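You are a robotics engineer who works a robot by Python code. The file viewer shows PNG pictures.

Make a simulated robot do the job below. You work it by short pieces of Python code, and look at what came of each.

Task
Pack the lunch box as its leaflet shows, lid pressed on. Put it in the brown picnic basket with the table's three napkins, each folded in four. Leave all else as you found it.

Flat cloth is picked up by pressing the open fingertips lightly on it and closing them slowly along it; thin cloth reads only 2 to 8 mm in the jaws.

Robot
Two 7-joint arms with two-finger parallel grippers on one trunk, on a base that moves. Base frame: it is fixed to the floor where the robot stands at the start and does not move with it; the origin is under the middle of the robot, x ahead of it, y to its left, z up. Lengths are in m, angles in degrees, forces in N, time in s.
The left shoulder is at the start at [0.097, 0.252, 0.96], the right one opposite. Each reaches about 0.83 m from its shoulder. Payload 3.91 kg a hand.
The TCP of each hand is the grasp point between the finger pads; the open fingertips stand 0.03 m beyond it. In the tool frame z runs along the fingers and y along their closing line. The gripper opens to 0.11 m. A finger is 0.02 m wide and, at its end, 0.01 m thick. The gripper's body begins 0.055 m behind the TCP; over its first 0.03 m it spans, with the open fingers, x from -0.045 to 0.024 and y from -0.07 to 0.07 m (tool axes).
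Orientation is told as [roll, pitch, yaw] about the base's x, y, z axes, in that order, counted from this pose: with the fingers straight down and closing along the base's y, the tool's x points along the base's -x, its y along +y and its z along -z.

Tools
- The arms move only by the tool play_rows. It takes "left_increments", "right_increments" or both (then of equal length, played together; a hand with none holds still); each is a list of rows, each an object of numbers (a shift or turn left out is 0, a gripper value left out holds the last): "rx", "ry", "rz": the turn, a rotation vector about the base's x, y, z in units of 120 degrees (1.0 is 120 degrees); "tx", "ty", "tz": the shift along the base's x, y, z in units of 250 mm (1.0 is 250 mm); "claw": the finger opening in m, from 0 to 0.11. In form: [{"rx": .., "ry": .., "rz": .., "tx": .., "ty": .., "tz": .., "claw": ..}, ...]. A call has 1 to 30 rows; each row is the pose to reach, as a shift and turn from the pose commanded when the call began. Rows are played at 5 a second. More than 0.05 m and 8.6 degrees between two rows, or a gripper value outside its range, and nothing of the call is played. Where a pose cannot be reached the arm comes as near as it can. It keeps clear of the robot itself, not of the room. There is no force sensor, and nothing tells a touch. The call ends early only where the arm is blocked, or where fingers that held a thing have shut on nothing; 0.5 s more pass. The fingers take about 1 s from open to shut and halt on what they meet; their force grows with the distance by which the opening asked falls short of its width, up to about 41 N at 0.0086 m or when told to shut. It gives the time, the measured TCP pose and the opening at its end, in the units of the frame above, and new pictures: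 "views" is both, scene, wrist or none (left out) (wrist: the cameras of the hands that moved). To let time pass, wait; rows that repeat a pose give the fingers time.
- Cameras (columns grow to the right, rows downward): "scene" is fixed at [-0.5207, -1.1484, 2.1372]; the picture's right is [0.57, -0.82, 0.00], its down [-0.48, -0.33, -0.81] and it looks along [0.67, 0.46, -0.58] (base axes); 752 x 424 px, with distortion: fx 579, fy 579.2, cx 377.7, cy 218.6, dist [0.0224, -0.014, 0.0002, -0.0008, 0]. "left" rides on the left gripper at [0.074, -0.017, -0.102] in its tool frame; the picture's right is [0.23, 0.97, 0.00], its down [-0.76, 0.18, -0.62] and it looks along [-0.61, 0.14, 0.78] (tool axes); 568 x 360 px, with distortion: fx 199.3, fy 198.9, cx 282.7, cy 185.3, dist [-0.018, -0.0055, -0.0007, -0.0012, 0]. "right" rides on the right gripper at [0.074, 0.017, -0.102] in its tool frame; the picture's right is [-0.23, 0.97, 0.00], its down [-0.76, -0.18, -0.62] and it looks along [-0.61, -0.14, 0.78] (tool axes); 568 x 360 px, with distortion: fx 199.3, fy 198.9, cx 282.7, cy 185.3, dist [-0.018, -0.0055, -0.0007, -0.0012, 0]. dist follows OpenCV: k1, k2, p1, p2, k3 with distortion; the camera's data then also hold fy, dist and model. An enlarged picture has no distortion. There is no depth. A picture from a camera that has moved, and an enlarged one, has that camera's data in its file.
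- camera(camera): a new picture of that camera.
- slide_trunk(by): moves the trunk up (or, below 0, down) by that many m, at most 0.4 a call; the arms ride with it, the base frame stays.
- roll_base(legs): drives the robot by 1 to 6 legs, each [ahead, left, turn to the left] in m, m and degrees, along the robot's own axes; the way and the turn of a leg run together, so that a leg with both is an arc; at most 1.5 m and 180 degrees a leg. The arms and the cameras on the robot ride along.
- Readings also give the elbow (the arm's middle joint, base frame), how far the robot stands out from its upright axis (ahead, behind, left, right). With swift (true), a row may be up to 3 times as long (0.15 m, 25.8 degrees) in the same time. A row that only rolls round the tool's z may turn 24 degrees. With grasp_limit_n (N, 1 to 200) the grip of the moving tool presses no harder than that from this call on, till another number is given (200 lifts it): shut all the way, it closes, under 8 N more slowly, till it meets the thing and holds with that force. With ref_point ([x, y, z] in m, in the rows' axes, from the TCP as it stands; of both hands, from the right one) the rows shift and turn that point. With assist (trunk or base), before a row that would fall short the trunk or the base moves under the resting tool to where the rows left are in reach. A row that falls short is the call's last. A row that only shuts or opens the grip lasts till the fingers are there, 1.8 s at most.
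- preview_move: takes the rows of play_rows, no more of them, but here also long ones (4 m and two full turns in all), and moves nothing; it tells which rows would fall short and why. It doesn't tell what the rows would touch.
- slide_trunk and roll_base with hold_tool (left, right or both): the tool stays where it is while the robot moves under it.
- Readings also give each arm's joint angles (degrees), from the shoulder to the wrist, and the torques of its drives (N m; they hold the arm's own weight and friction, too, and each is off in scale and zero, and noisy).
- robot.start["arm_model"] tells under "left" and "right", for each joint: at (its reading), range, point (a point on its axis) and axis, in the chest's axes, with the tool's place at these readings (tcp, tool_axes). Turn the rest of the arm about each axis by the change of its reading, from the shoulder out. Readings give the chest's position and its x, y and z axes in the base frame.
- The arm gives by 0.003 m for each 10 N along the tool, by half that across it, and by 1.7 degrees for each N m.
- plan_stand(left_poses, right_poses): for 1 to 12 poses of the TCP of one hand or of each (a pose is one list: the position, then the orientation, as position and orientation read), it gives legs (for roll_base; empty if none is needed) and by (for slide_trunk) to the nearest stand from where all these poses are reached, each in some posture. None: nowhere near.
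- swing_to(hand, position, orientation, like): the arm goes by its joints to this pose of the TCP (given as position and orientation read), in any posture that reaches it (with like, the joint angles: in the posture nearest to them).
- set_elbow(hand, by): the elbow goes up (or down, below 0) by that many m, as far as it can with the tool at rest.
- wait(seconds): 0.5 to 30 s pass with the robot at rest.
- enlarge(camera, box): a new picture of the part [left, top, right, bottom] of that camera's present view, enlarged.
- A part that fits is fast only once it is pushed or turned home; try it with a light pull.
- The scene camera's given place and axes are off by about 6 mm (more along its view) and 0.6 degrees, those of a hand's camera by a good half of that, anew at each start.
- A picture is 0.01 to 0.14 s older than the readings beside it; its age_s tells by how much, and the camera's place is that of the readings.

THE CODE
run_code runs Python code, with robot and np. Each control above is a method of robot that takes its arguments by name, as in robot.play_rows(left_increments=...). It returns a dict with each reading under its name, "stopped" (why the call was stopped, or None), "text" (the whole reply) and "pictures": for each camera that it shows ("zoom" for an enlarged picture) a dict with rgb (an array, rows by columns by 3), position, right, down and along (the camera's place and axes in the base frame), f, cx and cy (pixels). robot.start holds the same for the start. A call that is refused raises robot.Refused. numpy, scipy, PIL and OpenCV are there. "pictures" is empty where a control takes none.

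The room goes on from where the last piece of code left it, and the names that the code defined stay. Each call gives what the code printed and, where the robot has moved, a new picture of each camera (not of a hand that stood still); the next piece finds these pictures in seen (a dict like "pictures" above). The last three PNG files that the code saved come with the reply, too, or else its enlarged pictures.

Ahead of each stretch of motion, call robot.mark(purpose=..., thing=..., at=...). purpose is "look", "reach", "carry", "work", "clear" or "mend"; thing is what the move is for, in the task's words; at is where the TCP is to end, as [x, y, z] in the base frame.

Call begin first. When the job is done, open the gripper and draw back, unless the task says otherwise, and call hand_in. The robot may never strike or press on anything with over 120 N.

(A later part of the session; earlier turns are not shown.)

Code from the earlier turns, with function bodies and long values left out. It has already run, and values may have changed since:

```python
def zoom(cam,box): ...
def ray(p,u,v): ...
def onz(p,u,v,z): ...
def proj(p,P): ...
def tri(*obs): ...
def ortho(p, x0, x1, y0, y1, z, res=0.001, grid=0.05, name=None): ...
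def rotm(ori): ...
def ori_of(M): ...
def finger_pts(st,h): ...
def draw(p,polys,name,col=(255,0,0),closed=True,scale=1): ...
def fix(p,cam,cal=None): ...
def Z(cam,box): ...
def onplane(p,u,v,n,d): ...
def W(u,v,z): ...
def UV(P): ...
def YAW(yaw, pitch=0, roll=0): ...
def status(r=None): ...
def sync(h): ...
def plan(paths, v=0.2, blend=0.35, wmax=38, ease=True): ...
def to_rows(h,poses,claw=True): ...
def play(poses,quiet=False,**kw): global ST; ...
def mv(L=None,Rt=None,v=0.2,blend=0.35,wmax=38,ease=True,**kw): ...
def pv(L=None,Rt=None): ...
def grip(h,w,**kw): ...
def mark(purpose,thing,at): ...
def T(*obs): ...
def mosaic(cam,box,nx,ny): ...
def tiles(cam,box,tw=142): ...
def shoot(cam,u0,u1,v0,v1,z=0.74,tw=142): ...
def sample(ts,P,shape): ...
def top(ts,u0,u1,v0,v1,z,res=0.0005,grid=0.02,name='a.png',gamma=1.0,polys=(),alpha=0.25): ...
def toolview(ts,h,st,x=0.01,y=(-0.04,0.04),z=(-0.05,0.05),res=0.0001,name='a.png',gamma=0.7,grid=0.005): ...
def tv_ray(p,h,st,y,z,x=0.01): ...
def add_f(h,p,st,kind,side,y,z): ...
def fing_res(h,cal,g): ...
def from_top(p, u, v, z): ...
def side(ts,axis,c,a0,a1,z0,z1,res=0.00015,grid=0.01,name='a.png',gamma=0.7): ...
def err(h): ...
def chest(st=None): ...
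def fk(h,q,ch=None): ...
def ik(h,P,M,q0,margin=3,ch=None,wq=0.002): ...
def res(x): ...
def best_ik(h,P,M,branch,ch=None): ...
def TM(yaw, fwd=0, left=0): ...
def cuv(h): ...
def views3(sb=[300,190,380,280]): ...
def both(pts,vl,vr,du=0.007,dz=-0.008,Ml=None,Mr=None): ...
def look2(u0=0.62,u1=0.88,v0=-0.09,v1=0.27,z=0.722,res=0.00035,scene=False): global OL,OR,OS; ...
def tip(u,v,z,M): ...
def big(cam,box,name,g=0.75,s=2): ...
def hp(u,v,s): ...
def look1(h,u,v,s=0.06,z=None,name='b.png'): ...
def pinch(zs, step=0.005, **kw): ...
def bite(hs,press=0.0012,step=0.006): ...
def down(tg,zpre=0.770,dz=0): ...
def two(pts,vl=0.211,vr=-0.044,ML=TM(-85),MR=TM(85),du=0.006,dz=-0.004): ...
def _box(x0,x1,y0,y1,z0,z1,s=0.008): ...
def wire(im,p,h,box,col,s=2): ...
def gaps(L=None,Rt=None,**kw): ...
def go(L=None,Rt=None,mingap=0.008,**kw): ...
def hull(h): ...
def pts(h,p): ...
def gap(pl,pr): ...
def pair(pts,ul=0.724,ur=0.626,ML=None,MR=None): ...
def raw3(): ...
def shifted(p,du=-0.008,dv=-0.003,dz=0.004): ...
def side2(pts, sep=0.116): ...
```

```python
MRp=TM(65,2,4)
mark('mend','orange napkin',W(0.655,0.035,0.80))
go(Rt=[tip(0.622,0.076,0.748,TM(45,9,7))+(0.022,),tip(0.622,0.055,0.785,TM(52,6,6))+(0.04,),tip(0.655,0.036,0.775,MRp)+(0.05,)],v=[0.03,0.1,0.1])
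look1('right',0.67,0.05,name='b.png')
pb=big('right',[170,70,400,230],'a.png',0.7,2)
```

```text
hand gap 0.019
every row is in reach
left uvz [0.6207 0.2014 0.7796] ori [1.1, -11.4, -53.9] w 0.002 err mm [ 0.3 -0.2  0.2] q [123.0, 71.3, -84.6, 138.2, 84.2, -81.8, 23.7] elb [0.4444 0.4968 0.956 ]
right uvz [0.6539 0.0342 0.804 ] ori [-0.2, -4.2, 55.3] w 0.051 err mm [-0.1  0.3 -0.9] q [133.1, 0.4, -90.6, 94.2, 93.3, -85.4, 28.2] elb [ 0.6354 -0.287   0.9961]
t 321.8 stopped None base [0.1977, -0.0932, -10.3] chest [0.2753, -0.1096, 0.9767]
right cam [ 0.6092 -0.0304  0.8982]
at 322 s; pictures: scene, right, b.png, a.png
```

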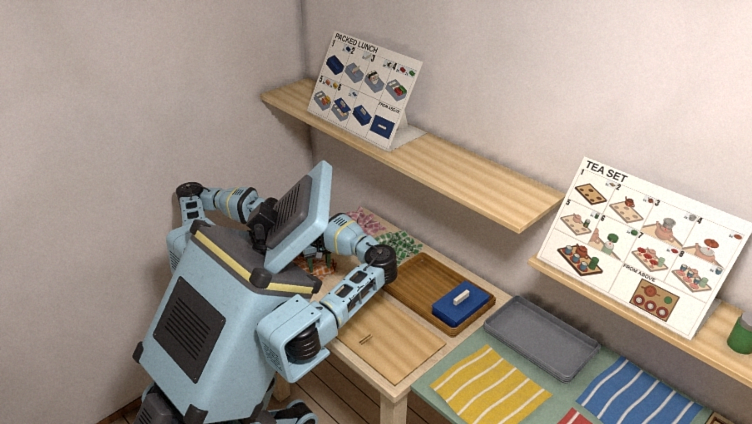

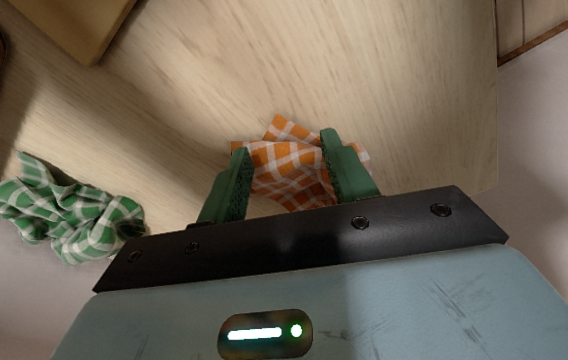

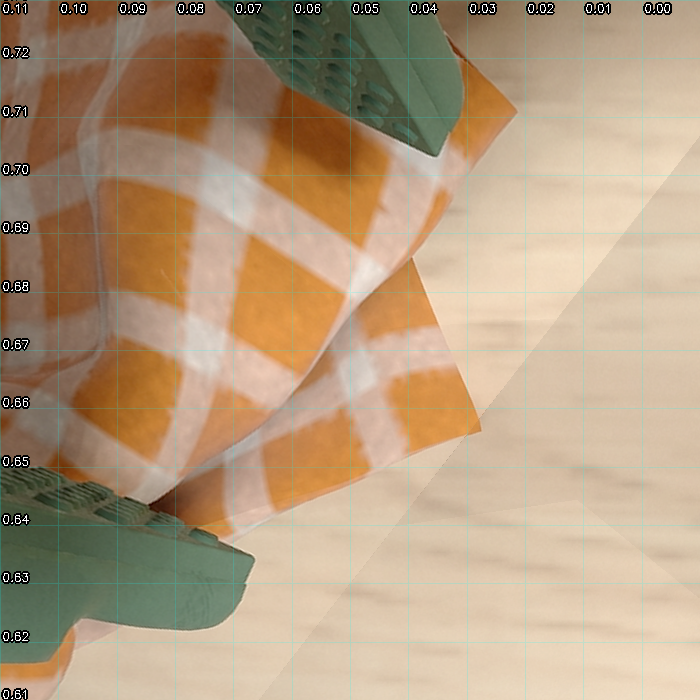

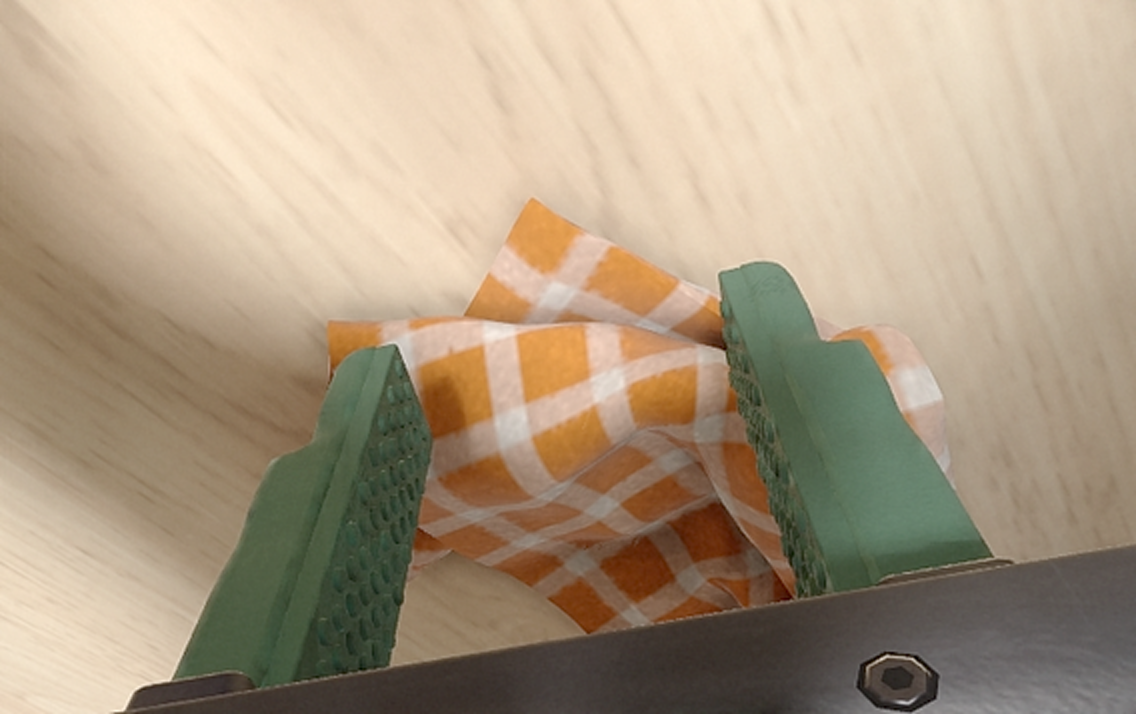

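```python
MRp=TM(63,1,2)
mark('mend','orange napkin',W(0.659,0.036,0.749))
down({'right':(0.658,0.0365,MRp,0.043)},zpre=0.768,dz=0.0015)
bite(['right'],step=0.08)
pb=big('right',[170,70,400,230],'a.png',0.7,2)
```

```text
every row is in reach
{'right': (array([-0. , -0.1,  0.9]), 0.7489, 0.042)}
pinch {'right': (0.0029, array([-1.4,  1.4,  1. ]))} 5.1 s
at 328 s; pictures: scene, right, a.png
```

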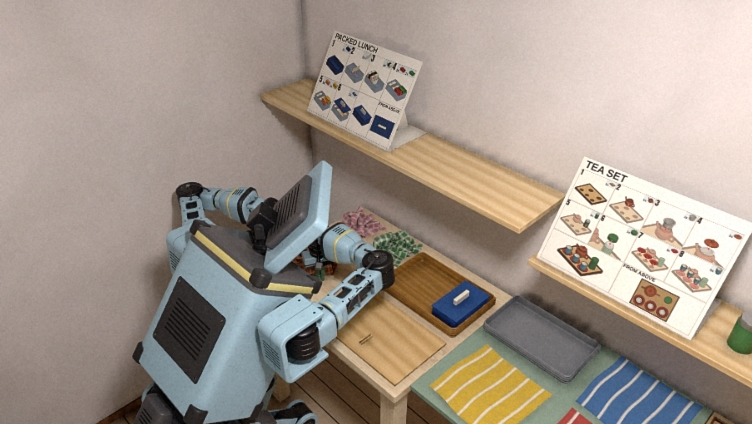

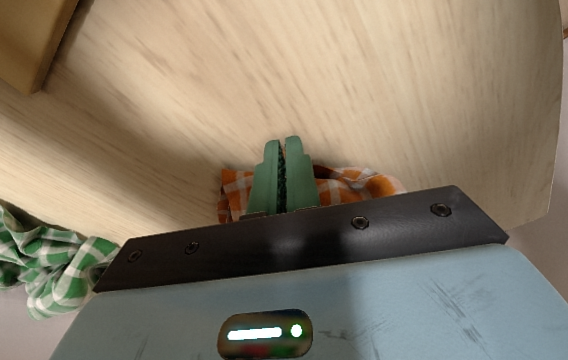

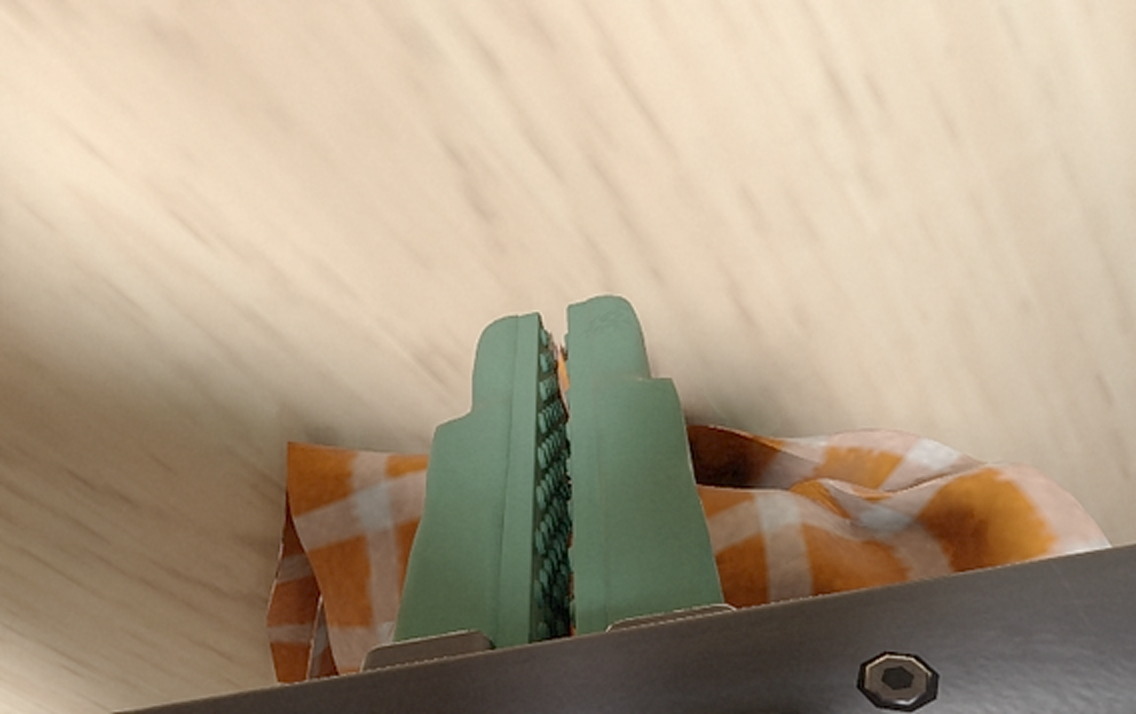

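```python
ML=TM(-75); MR=TM(75)
mark('mend','orange napkin',W(0.78,-0.025,0.93))
go(L=[tip(0.63,0.21,0.79,TM(-55,4,-3)),tip(0.67,0.215,0.89,TM(-68)),tip(0.775,0.215,0.895,ML)],Rt=[tip(0.645,-0.01,0.786,TM(68)),tip(0.676,-0.025,0.886,MR),tip(0.781,-0.025,0.891,MR)],v=0.11)
pa=big('left',[170,60,400,230],'a.png',0.7,2)
pb=big('right',[170,60,400,230],'b.png',0.7,2)
pc=big('scene',[295,205,375,290],'c.png',0.8,2)
```

```text
every row is in reach
left uvz [0.7759 0.2147 0.9249] ori [0.2, 0.3, -85.1] w 0.002 err mm [ 0.9 -0.3 -0.1] q [141.3, 46.1, -83.8, 90.9, 99.7, -105.9, -28.0] elb [0.5534 0.409  1.0271]
right uvz [ 0.7812 -0.0252  0.9206] ori [0.2, 0.2, 65.3] w 0.0029 err mm [ 0.2 -0.2 -0.4] q [142.0, -0.1, -85.2, 63.2, 101.0, -100.8, -10.7] elb [ 0.6256 -0.2836  1.0491]
t 331.9 stopped None base [0.1977, -0.0932, -10.3] chest [0.2754, -0.1098, 0.9763]
at 333 s; pictures: scene, right, left, a.png, b.png, c.png
```

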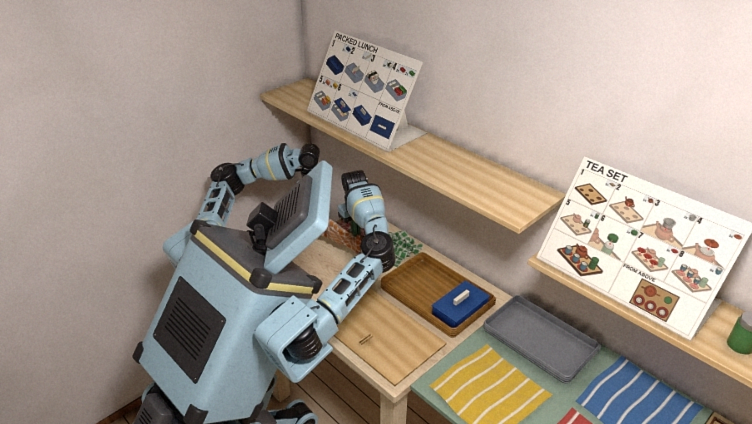

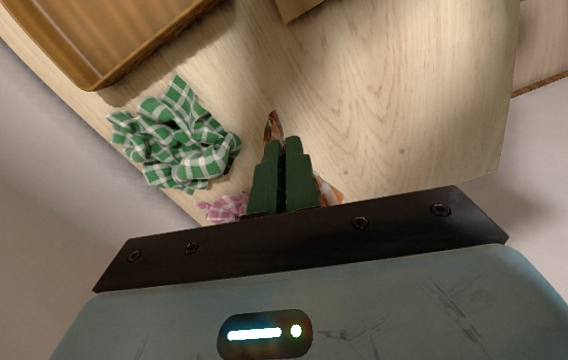

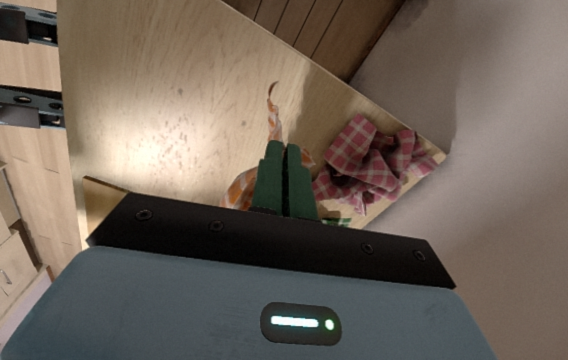

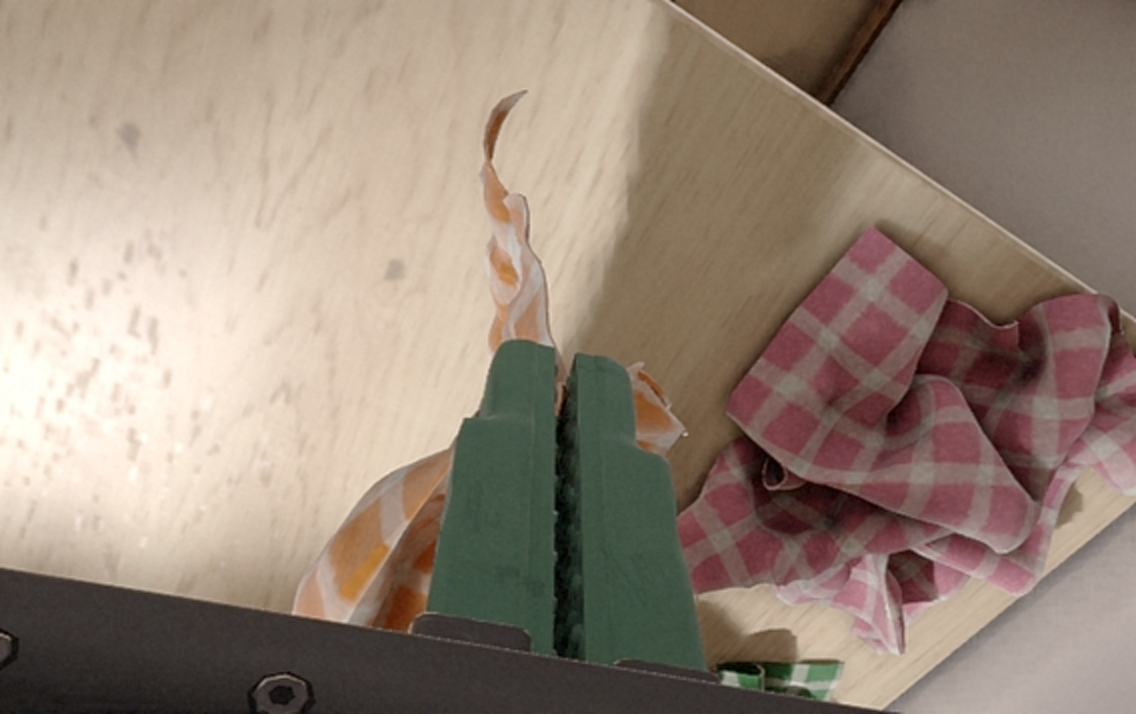

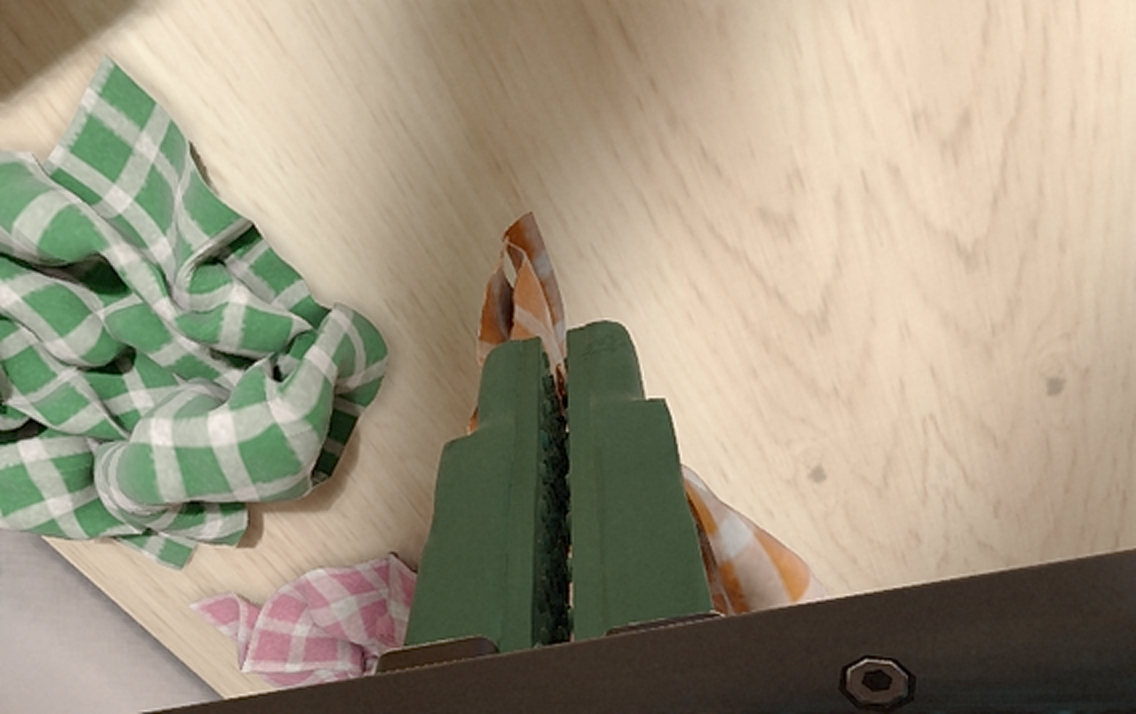

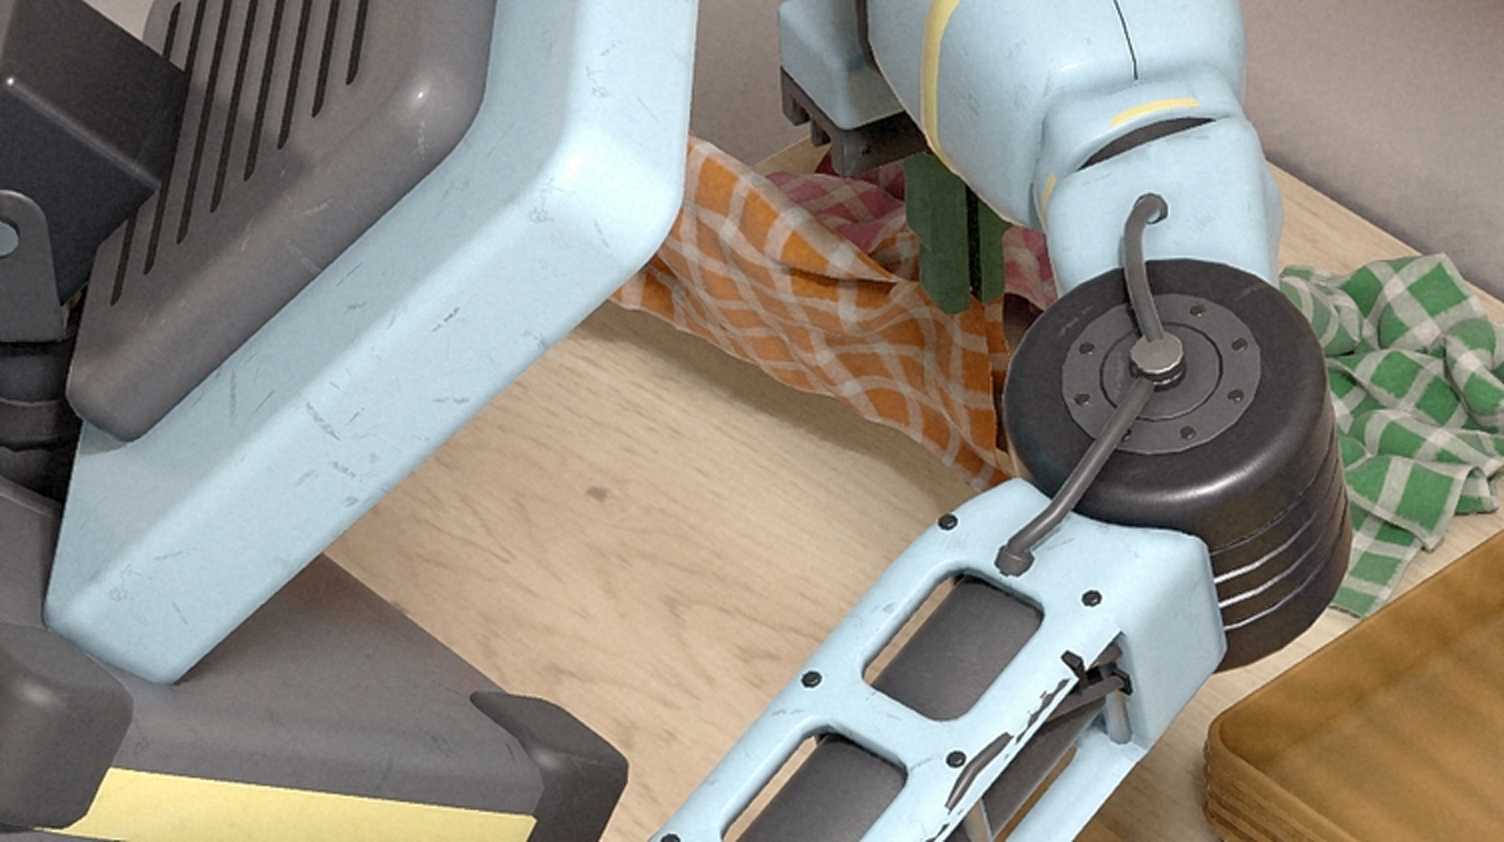

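```python
mark('mend','orange napkin',W(0.63,-0.04,0.765))
go(**two([(0.775,0.895),(0.73,0.865),(0.69,0.83),(0.625,0.768)],vl=0.216,vr=-0.039,ML=ML,MR=MR),v=0.09)
pc=big('scene',[295,235,375,320],'c.png',0.8,2)
look2(0.58,0.82,-0.10,0.27,res=0.0004)
```

```text
every row is in reach
left uvz [0.6255 0.2148 0.7676] ori [-0.1, -0.2, -85.0] w 0.002 err mm [ 0.5 -1.2 -0.4] q [126.9, 66.1, -90.9, 131.4, 88.9, -88.9, -9.3] elb [0.4713 0.4832 0.963 ]
right uvz [ 0.6299 -0.0382  0.7635] ori [0.0, 0.1, 65.1] w 0.0029 err mm [-1.1  0.8 -0.5] q [129.3, 10.5, -93.8, 107.7, 90.5, -86.2, 21.7] elb [ 0.6357 -0.3458  0.9742]
t 336.3 stopped None base [0.1977, -0.0932, -10.3] chest [0.2751, -0.1097, 0.978]
cams [0.5906 0.2812 0.8706] [ 0.5994 -0.1028  0.8632]
at 337 s; pictures: scene, right, left, c.png, a.png, b.png
```

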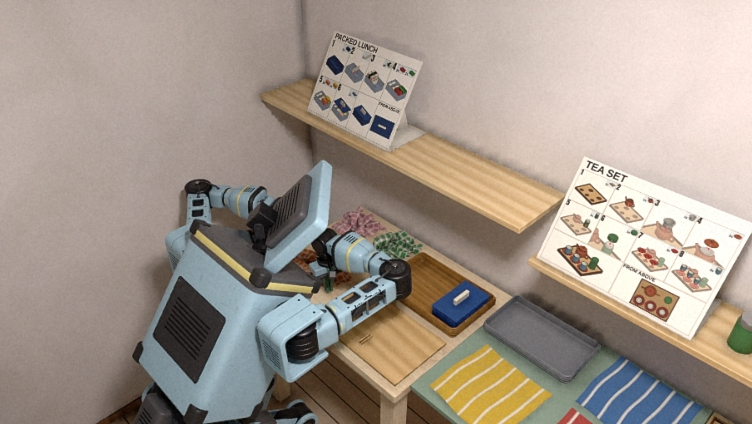

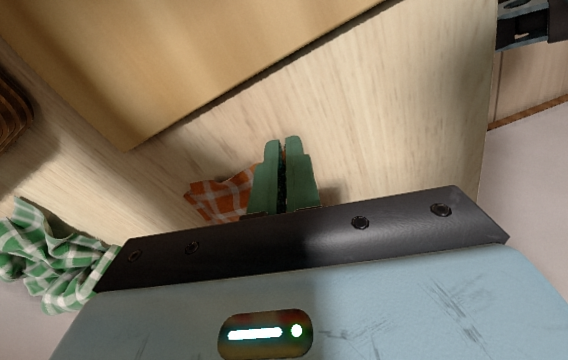

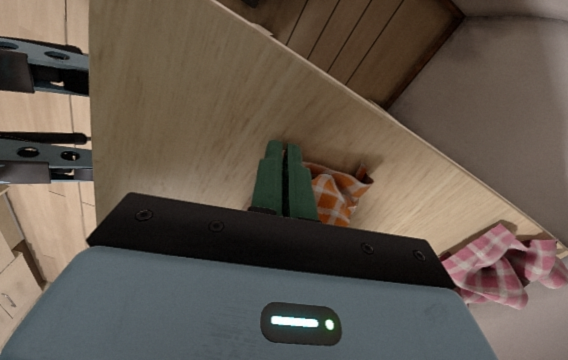

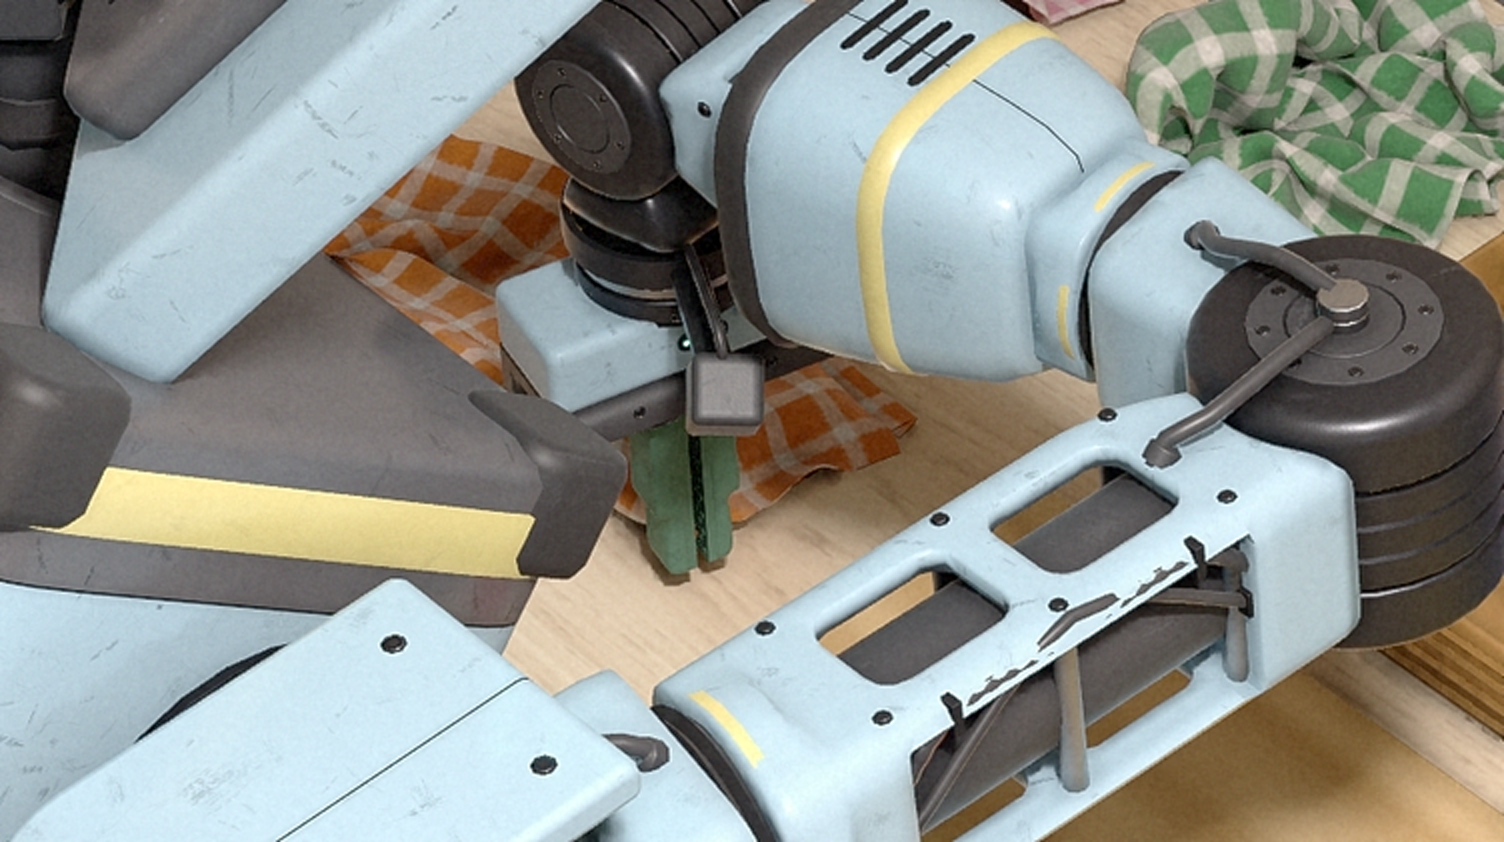

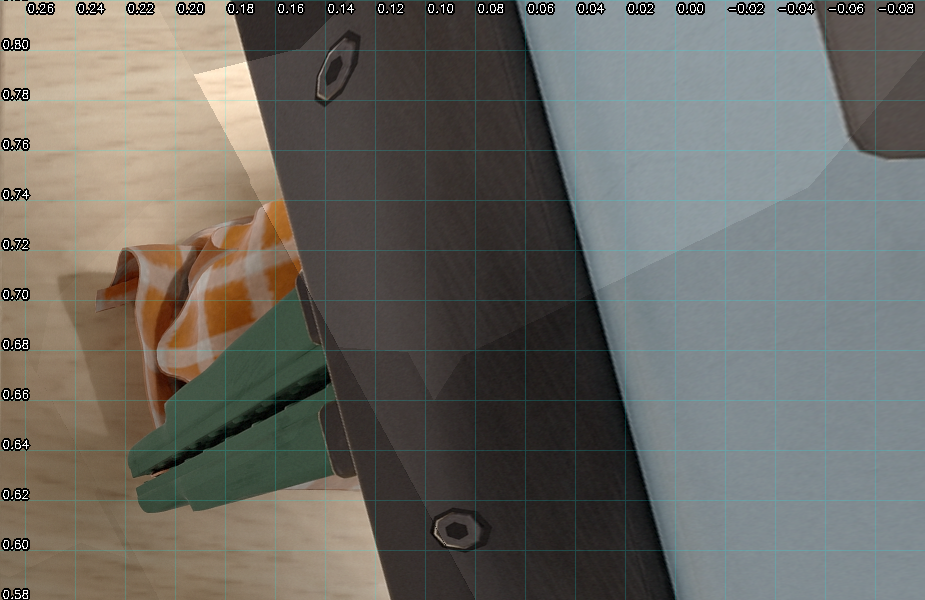

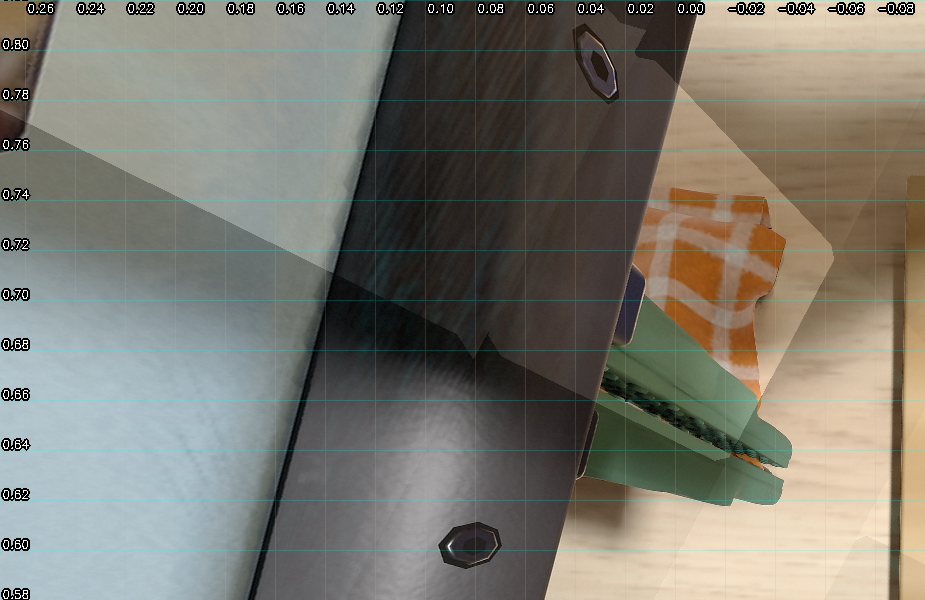

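```python
mark('reach','orange napkin',W(0.72,0.13,0.85))
go(L=[(W(0.625,0.215,0.762),ML),(W(0.622,0.218,0.765),ML,0.022),(W(0.63,0.215,0.81),TM(-70),0.05),(W(0.73,0.12,0.85),TM(-55),0.07)],v=[0.04,0.02,0.1,0.15])
pa=big('left',[100,0,400,190],'b.png',0.7,2)
OL=shoot('left',0.58,0.80,-0.06,0.27,0.724,tw=160); _=top(OL,0.58,0.80,-0.06,0.27,0.724,res=0.0003,name='a.png',alpha=0.18,gamma=0.75); print(UV(OL[0]['position']))
```

```text
every row is in reach
left uvz [0.7301 0.1198 0.8502] ori [-0.2, 0.3, -65.0] w 0.0681 err mm [ 0.1 -0.2  0.2] q [136.3, 40.8, -87.1, 105.4, 98.7, -96.6, 10.7] elb [0.578  0.3842 1.002 ]
right uvz [ 0.6309 -0.0385  0.7637] ori [0.0, 0.3, 65.1] w 0.0029 err mm [-0.1  0.5 -0.3] q [130.0, 10.5, -93.3, 107.7, 91.2, -86.9, 21.7] elb [ 0.6376 -0.3455  0.971 ]
t 339.2 stopped None base [0.1977, -0.0932, -10.3] chest [0.2761, -0.1097, 0.973]
[0.6752 0.1699 0.9539]
at 339 s; pictures: scene, left, b.png, a.png
```

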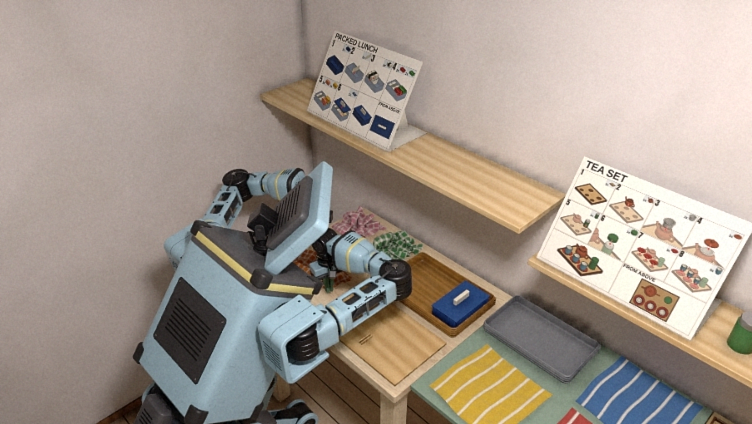

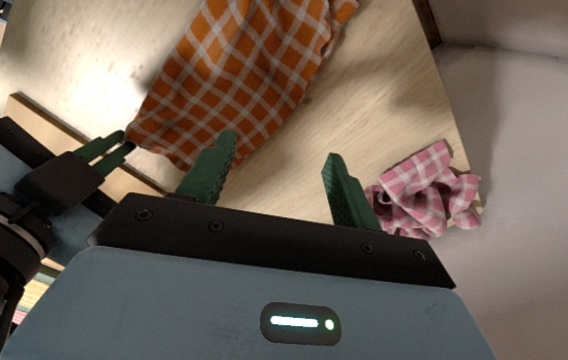

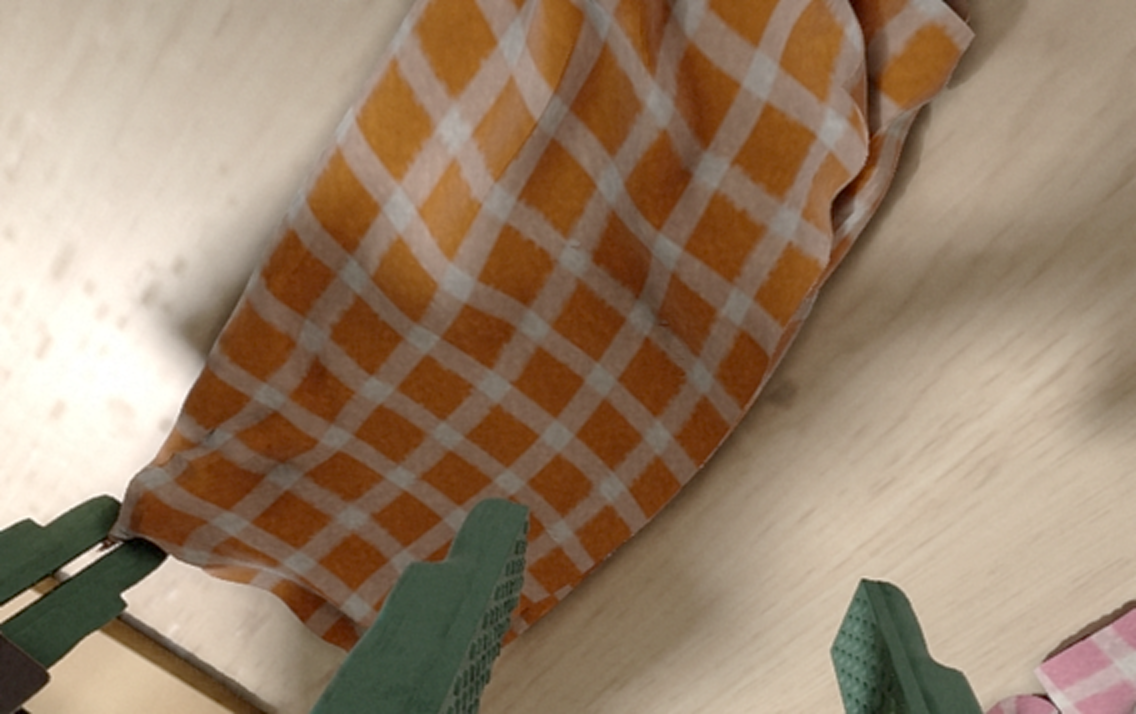

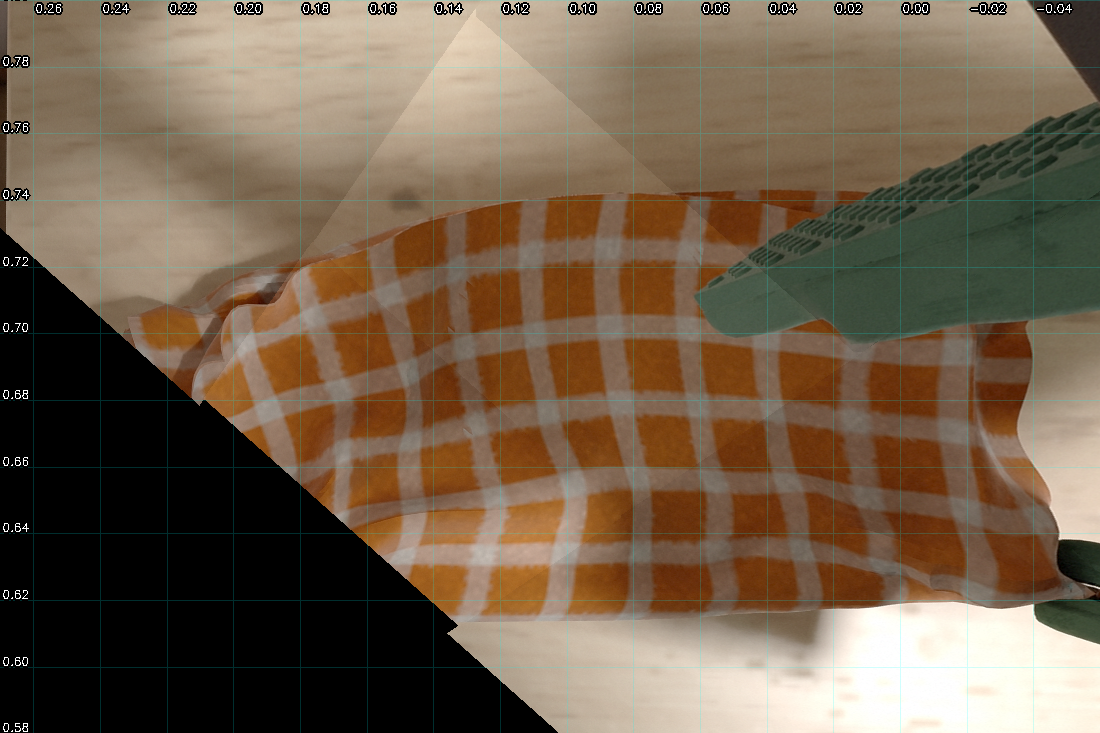

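```python
mark('mend','orange napkin',W(0.72,0.225,0.81))
go(L=[(W(0.72,0.225,0.81),TM(-105),0.05)],v=0.15,wmax=42)
look1('left',0.70,0.205,name='a.png')
pa=big('left',[170,70,370,200],'b.png',0.7,2)
```

```text
every row is in reach
left uvz [0.7203 0.2254 0.8101] ori [0.0, -0.2, -115.2] w 0.0513 err mm [0.3 0.4 0.1] q [129.9, 57.3, -86.4, 110.3, 93.2, -94.6, -51.7] elb [0.5139 0.4541 0.973 ]
right uvz [ 0.6309 -0.0389  0.7636] ori [0.0, 0.3, 65.1] w 0.0029 err mm [-0.1  0.1 -0.4] q [129.6, 10.5, -93.6, 107.6, 90.9, -86.6, 21.6] elb [ 0.6367 -0.3457  0.9731]
t 341.0 stopped None base [0.1977, -0.0933, -10.3] chest [0.2754, -0.1099, 0.9758]
left cam [0.7243 0.3002 0.9131]
at 341 s; pictures: scene, left, a.png, b.png
```

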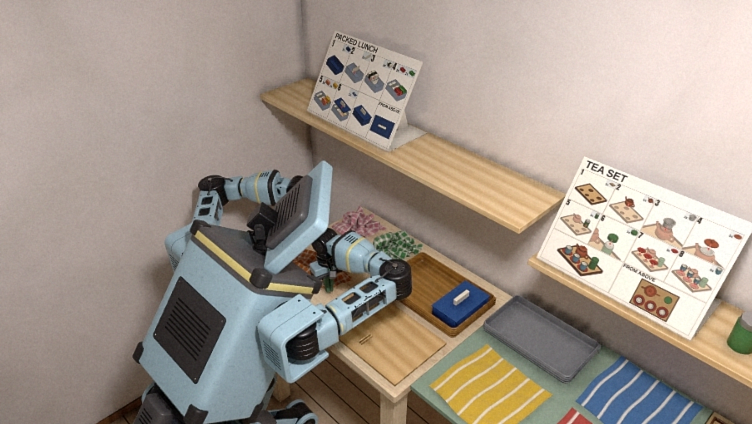

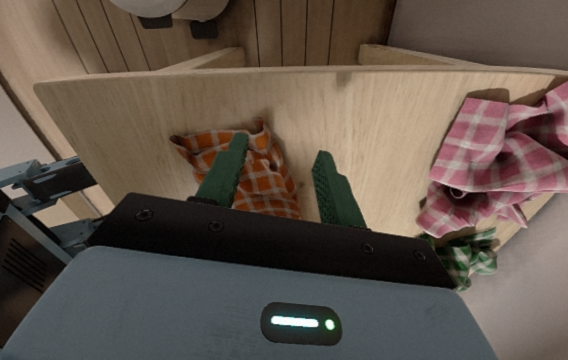

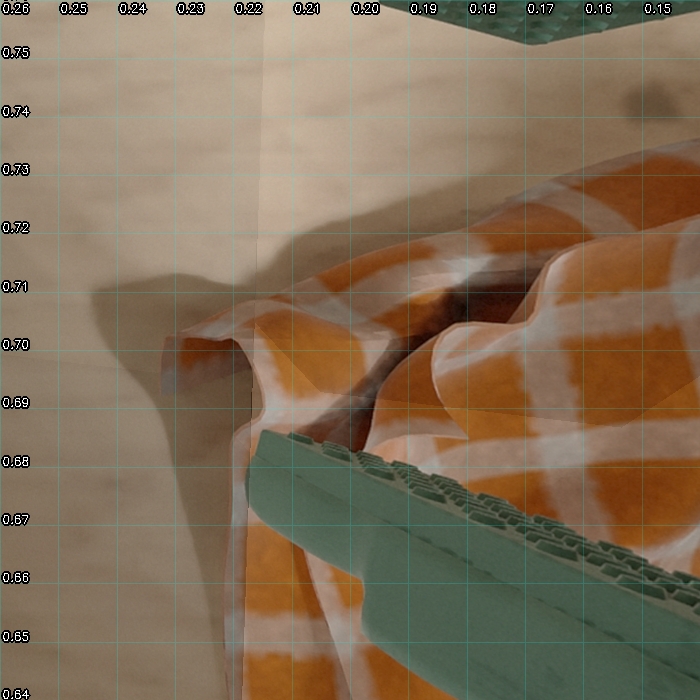

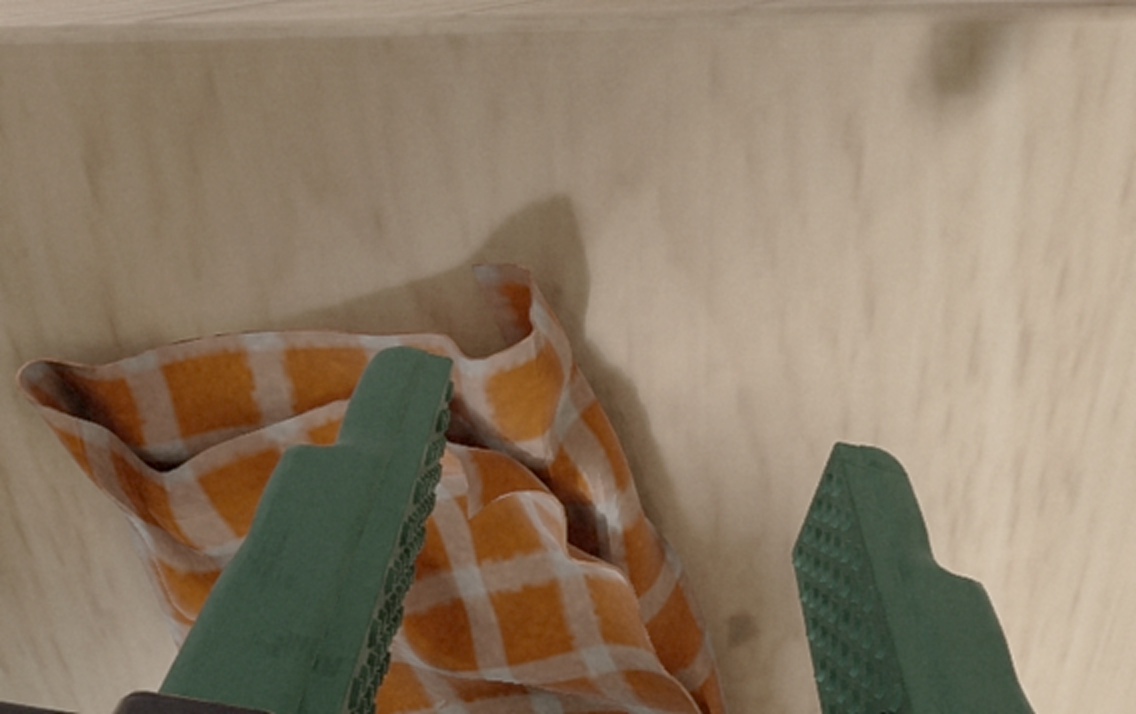

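```python
Mk=TM(-93,0,-15)
mark('mend','orange napkin',W(0.775,0.215,0.76))
go(L=[tip(0.716,0.238,0.745,Mk)+(0.068,),tip(0.716,0.236,0.7265,Mk),tip(0.733,0.226,0.7265,Mk),tip(0.775,0.211,0.729,Mk),tip(0.775,0.19,0.785,TM(-85,0,-8))],v=[0.1,0.04,0.04,0.05,0.1],blend=0.25)
look1('left',0.71,0.205,name='a.png')
pa=big('left',[90,20,370,200],'b.png',0.7,2)
```

```text
every row is in reach
left uvz [0.7755 0.194  0.815 ] ori [-0.5, -7.7, -95.0] w 0.0664 err mm [ 0.5 -0.2  0.3] q [130.4, 50.0, -86.7, 97.0, 97.4, -89.1, -37.2] elb [0.5464 0.4254 0.975 ]
right uvz [ 0.631  -0.0389  0.7636] ori [0.0, 0.3, 65.1] w 0.0029 err mm [ 0.   0.1 -0.4] q [129.7, 10.5, -93.5, 107.6, 91.0, -86.7, 21.6] elb [ 0.6366 -0.3457  0.9721]
t 344.5 stopped None base [0.1977, -0.0932, -10.3] chest [0.2757, -0.11, 0.9749]
left cam [0.7528 0.2783 0.9075]
at 344 s; pictures: scene, left, a.png, b.png
```

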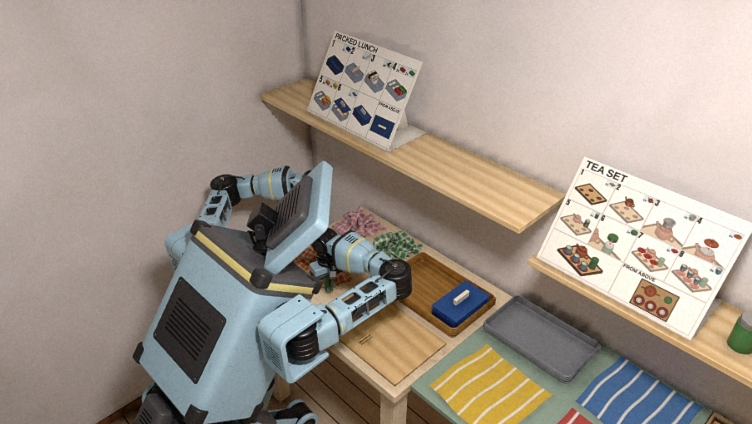

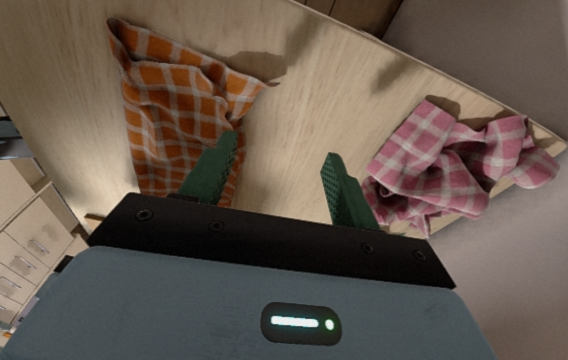

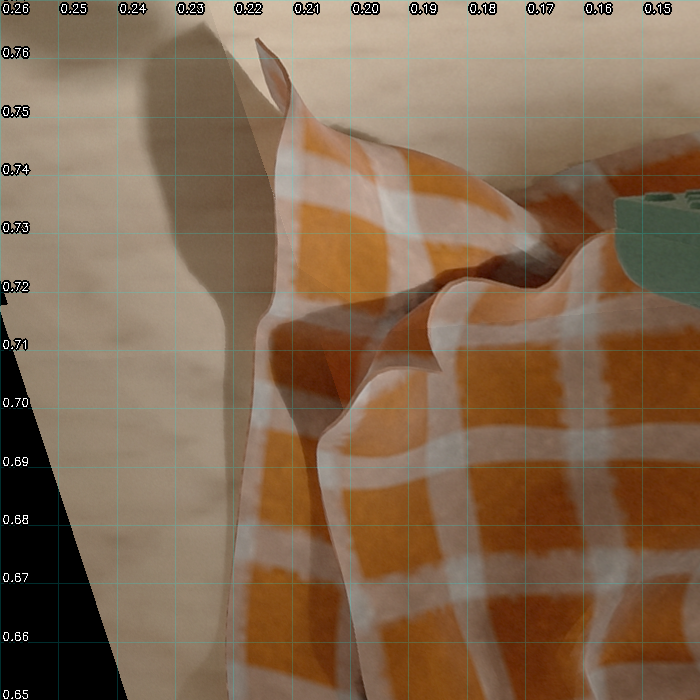

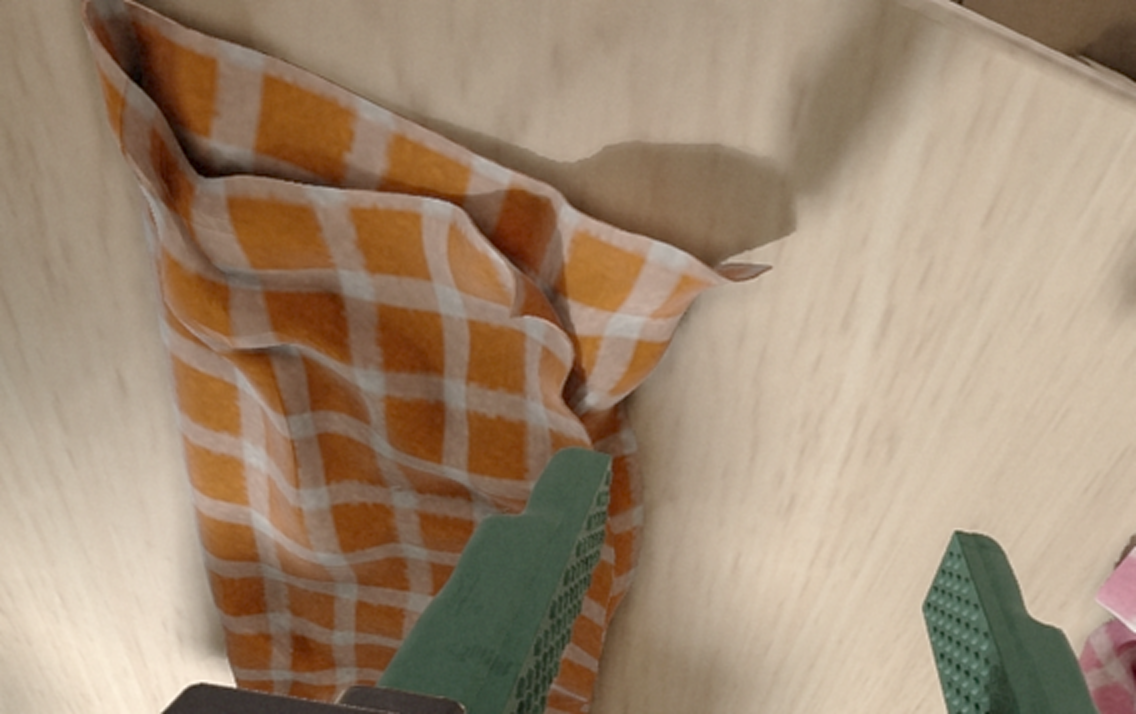

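```python
Mk=TM(-88,0,-8)
mark('mend','orange napkin',W(0.785,0.21,0.76))
go(L=[tip(0.722,0.185,0.772,Mk),tip(0.722,0.188,0.738,Mk),tip(0.755,0.20,0.734,Mk),tip(0.785,0.209,0.730,Mk),tip(0.78,0.185,0.785,TM(-85,0,-8))],v=[0.12,0.06,0.045,0.045,0.1],blend=0.25)
look1('left',0.71,0.205,name='a.png')
pa=big('left',[90,0,370,180],'b.png',0.7,2)
```

```text
every row is in reach
left uvz [0.7803 0.1887 0.8148] ori [-0.6, -7.9, -94.9] w 0.0664 err mm [ 0.3 -0.5  0.1] q [129.0, 48.6, -85.6, 95.6, 96.7, -89.4, -37.2] elb [0.5515 0.4203 0.974 ]
right uvz [ 0.6309 -0.0388  0.7636] ori [0.0, 0.3, 65.1] w 0.0029 err mm [-0.1  0.2 -0.4] q [129.3, 10.5, -93.8, 107.5, 90.7, -86.4, 21.5] elb [ 0.6367 -0.3456  0.9742]
t 348.2 stopped None base [0.1977, -0.0932, -10.3] chest [0.275, -0.1098, 0.9781]
left cam [0.7578 0.2732 0.9072]
at 348 s; pictures: scene, left, a.png, b.png
```

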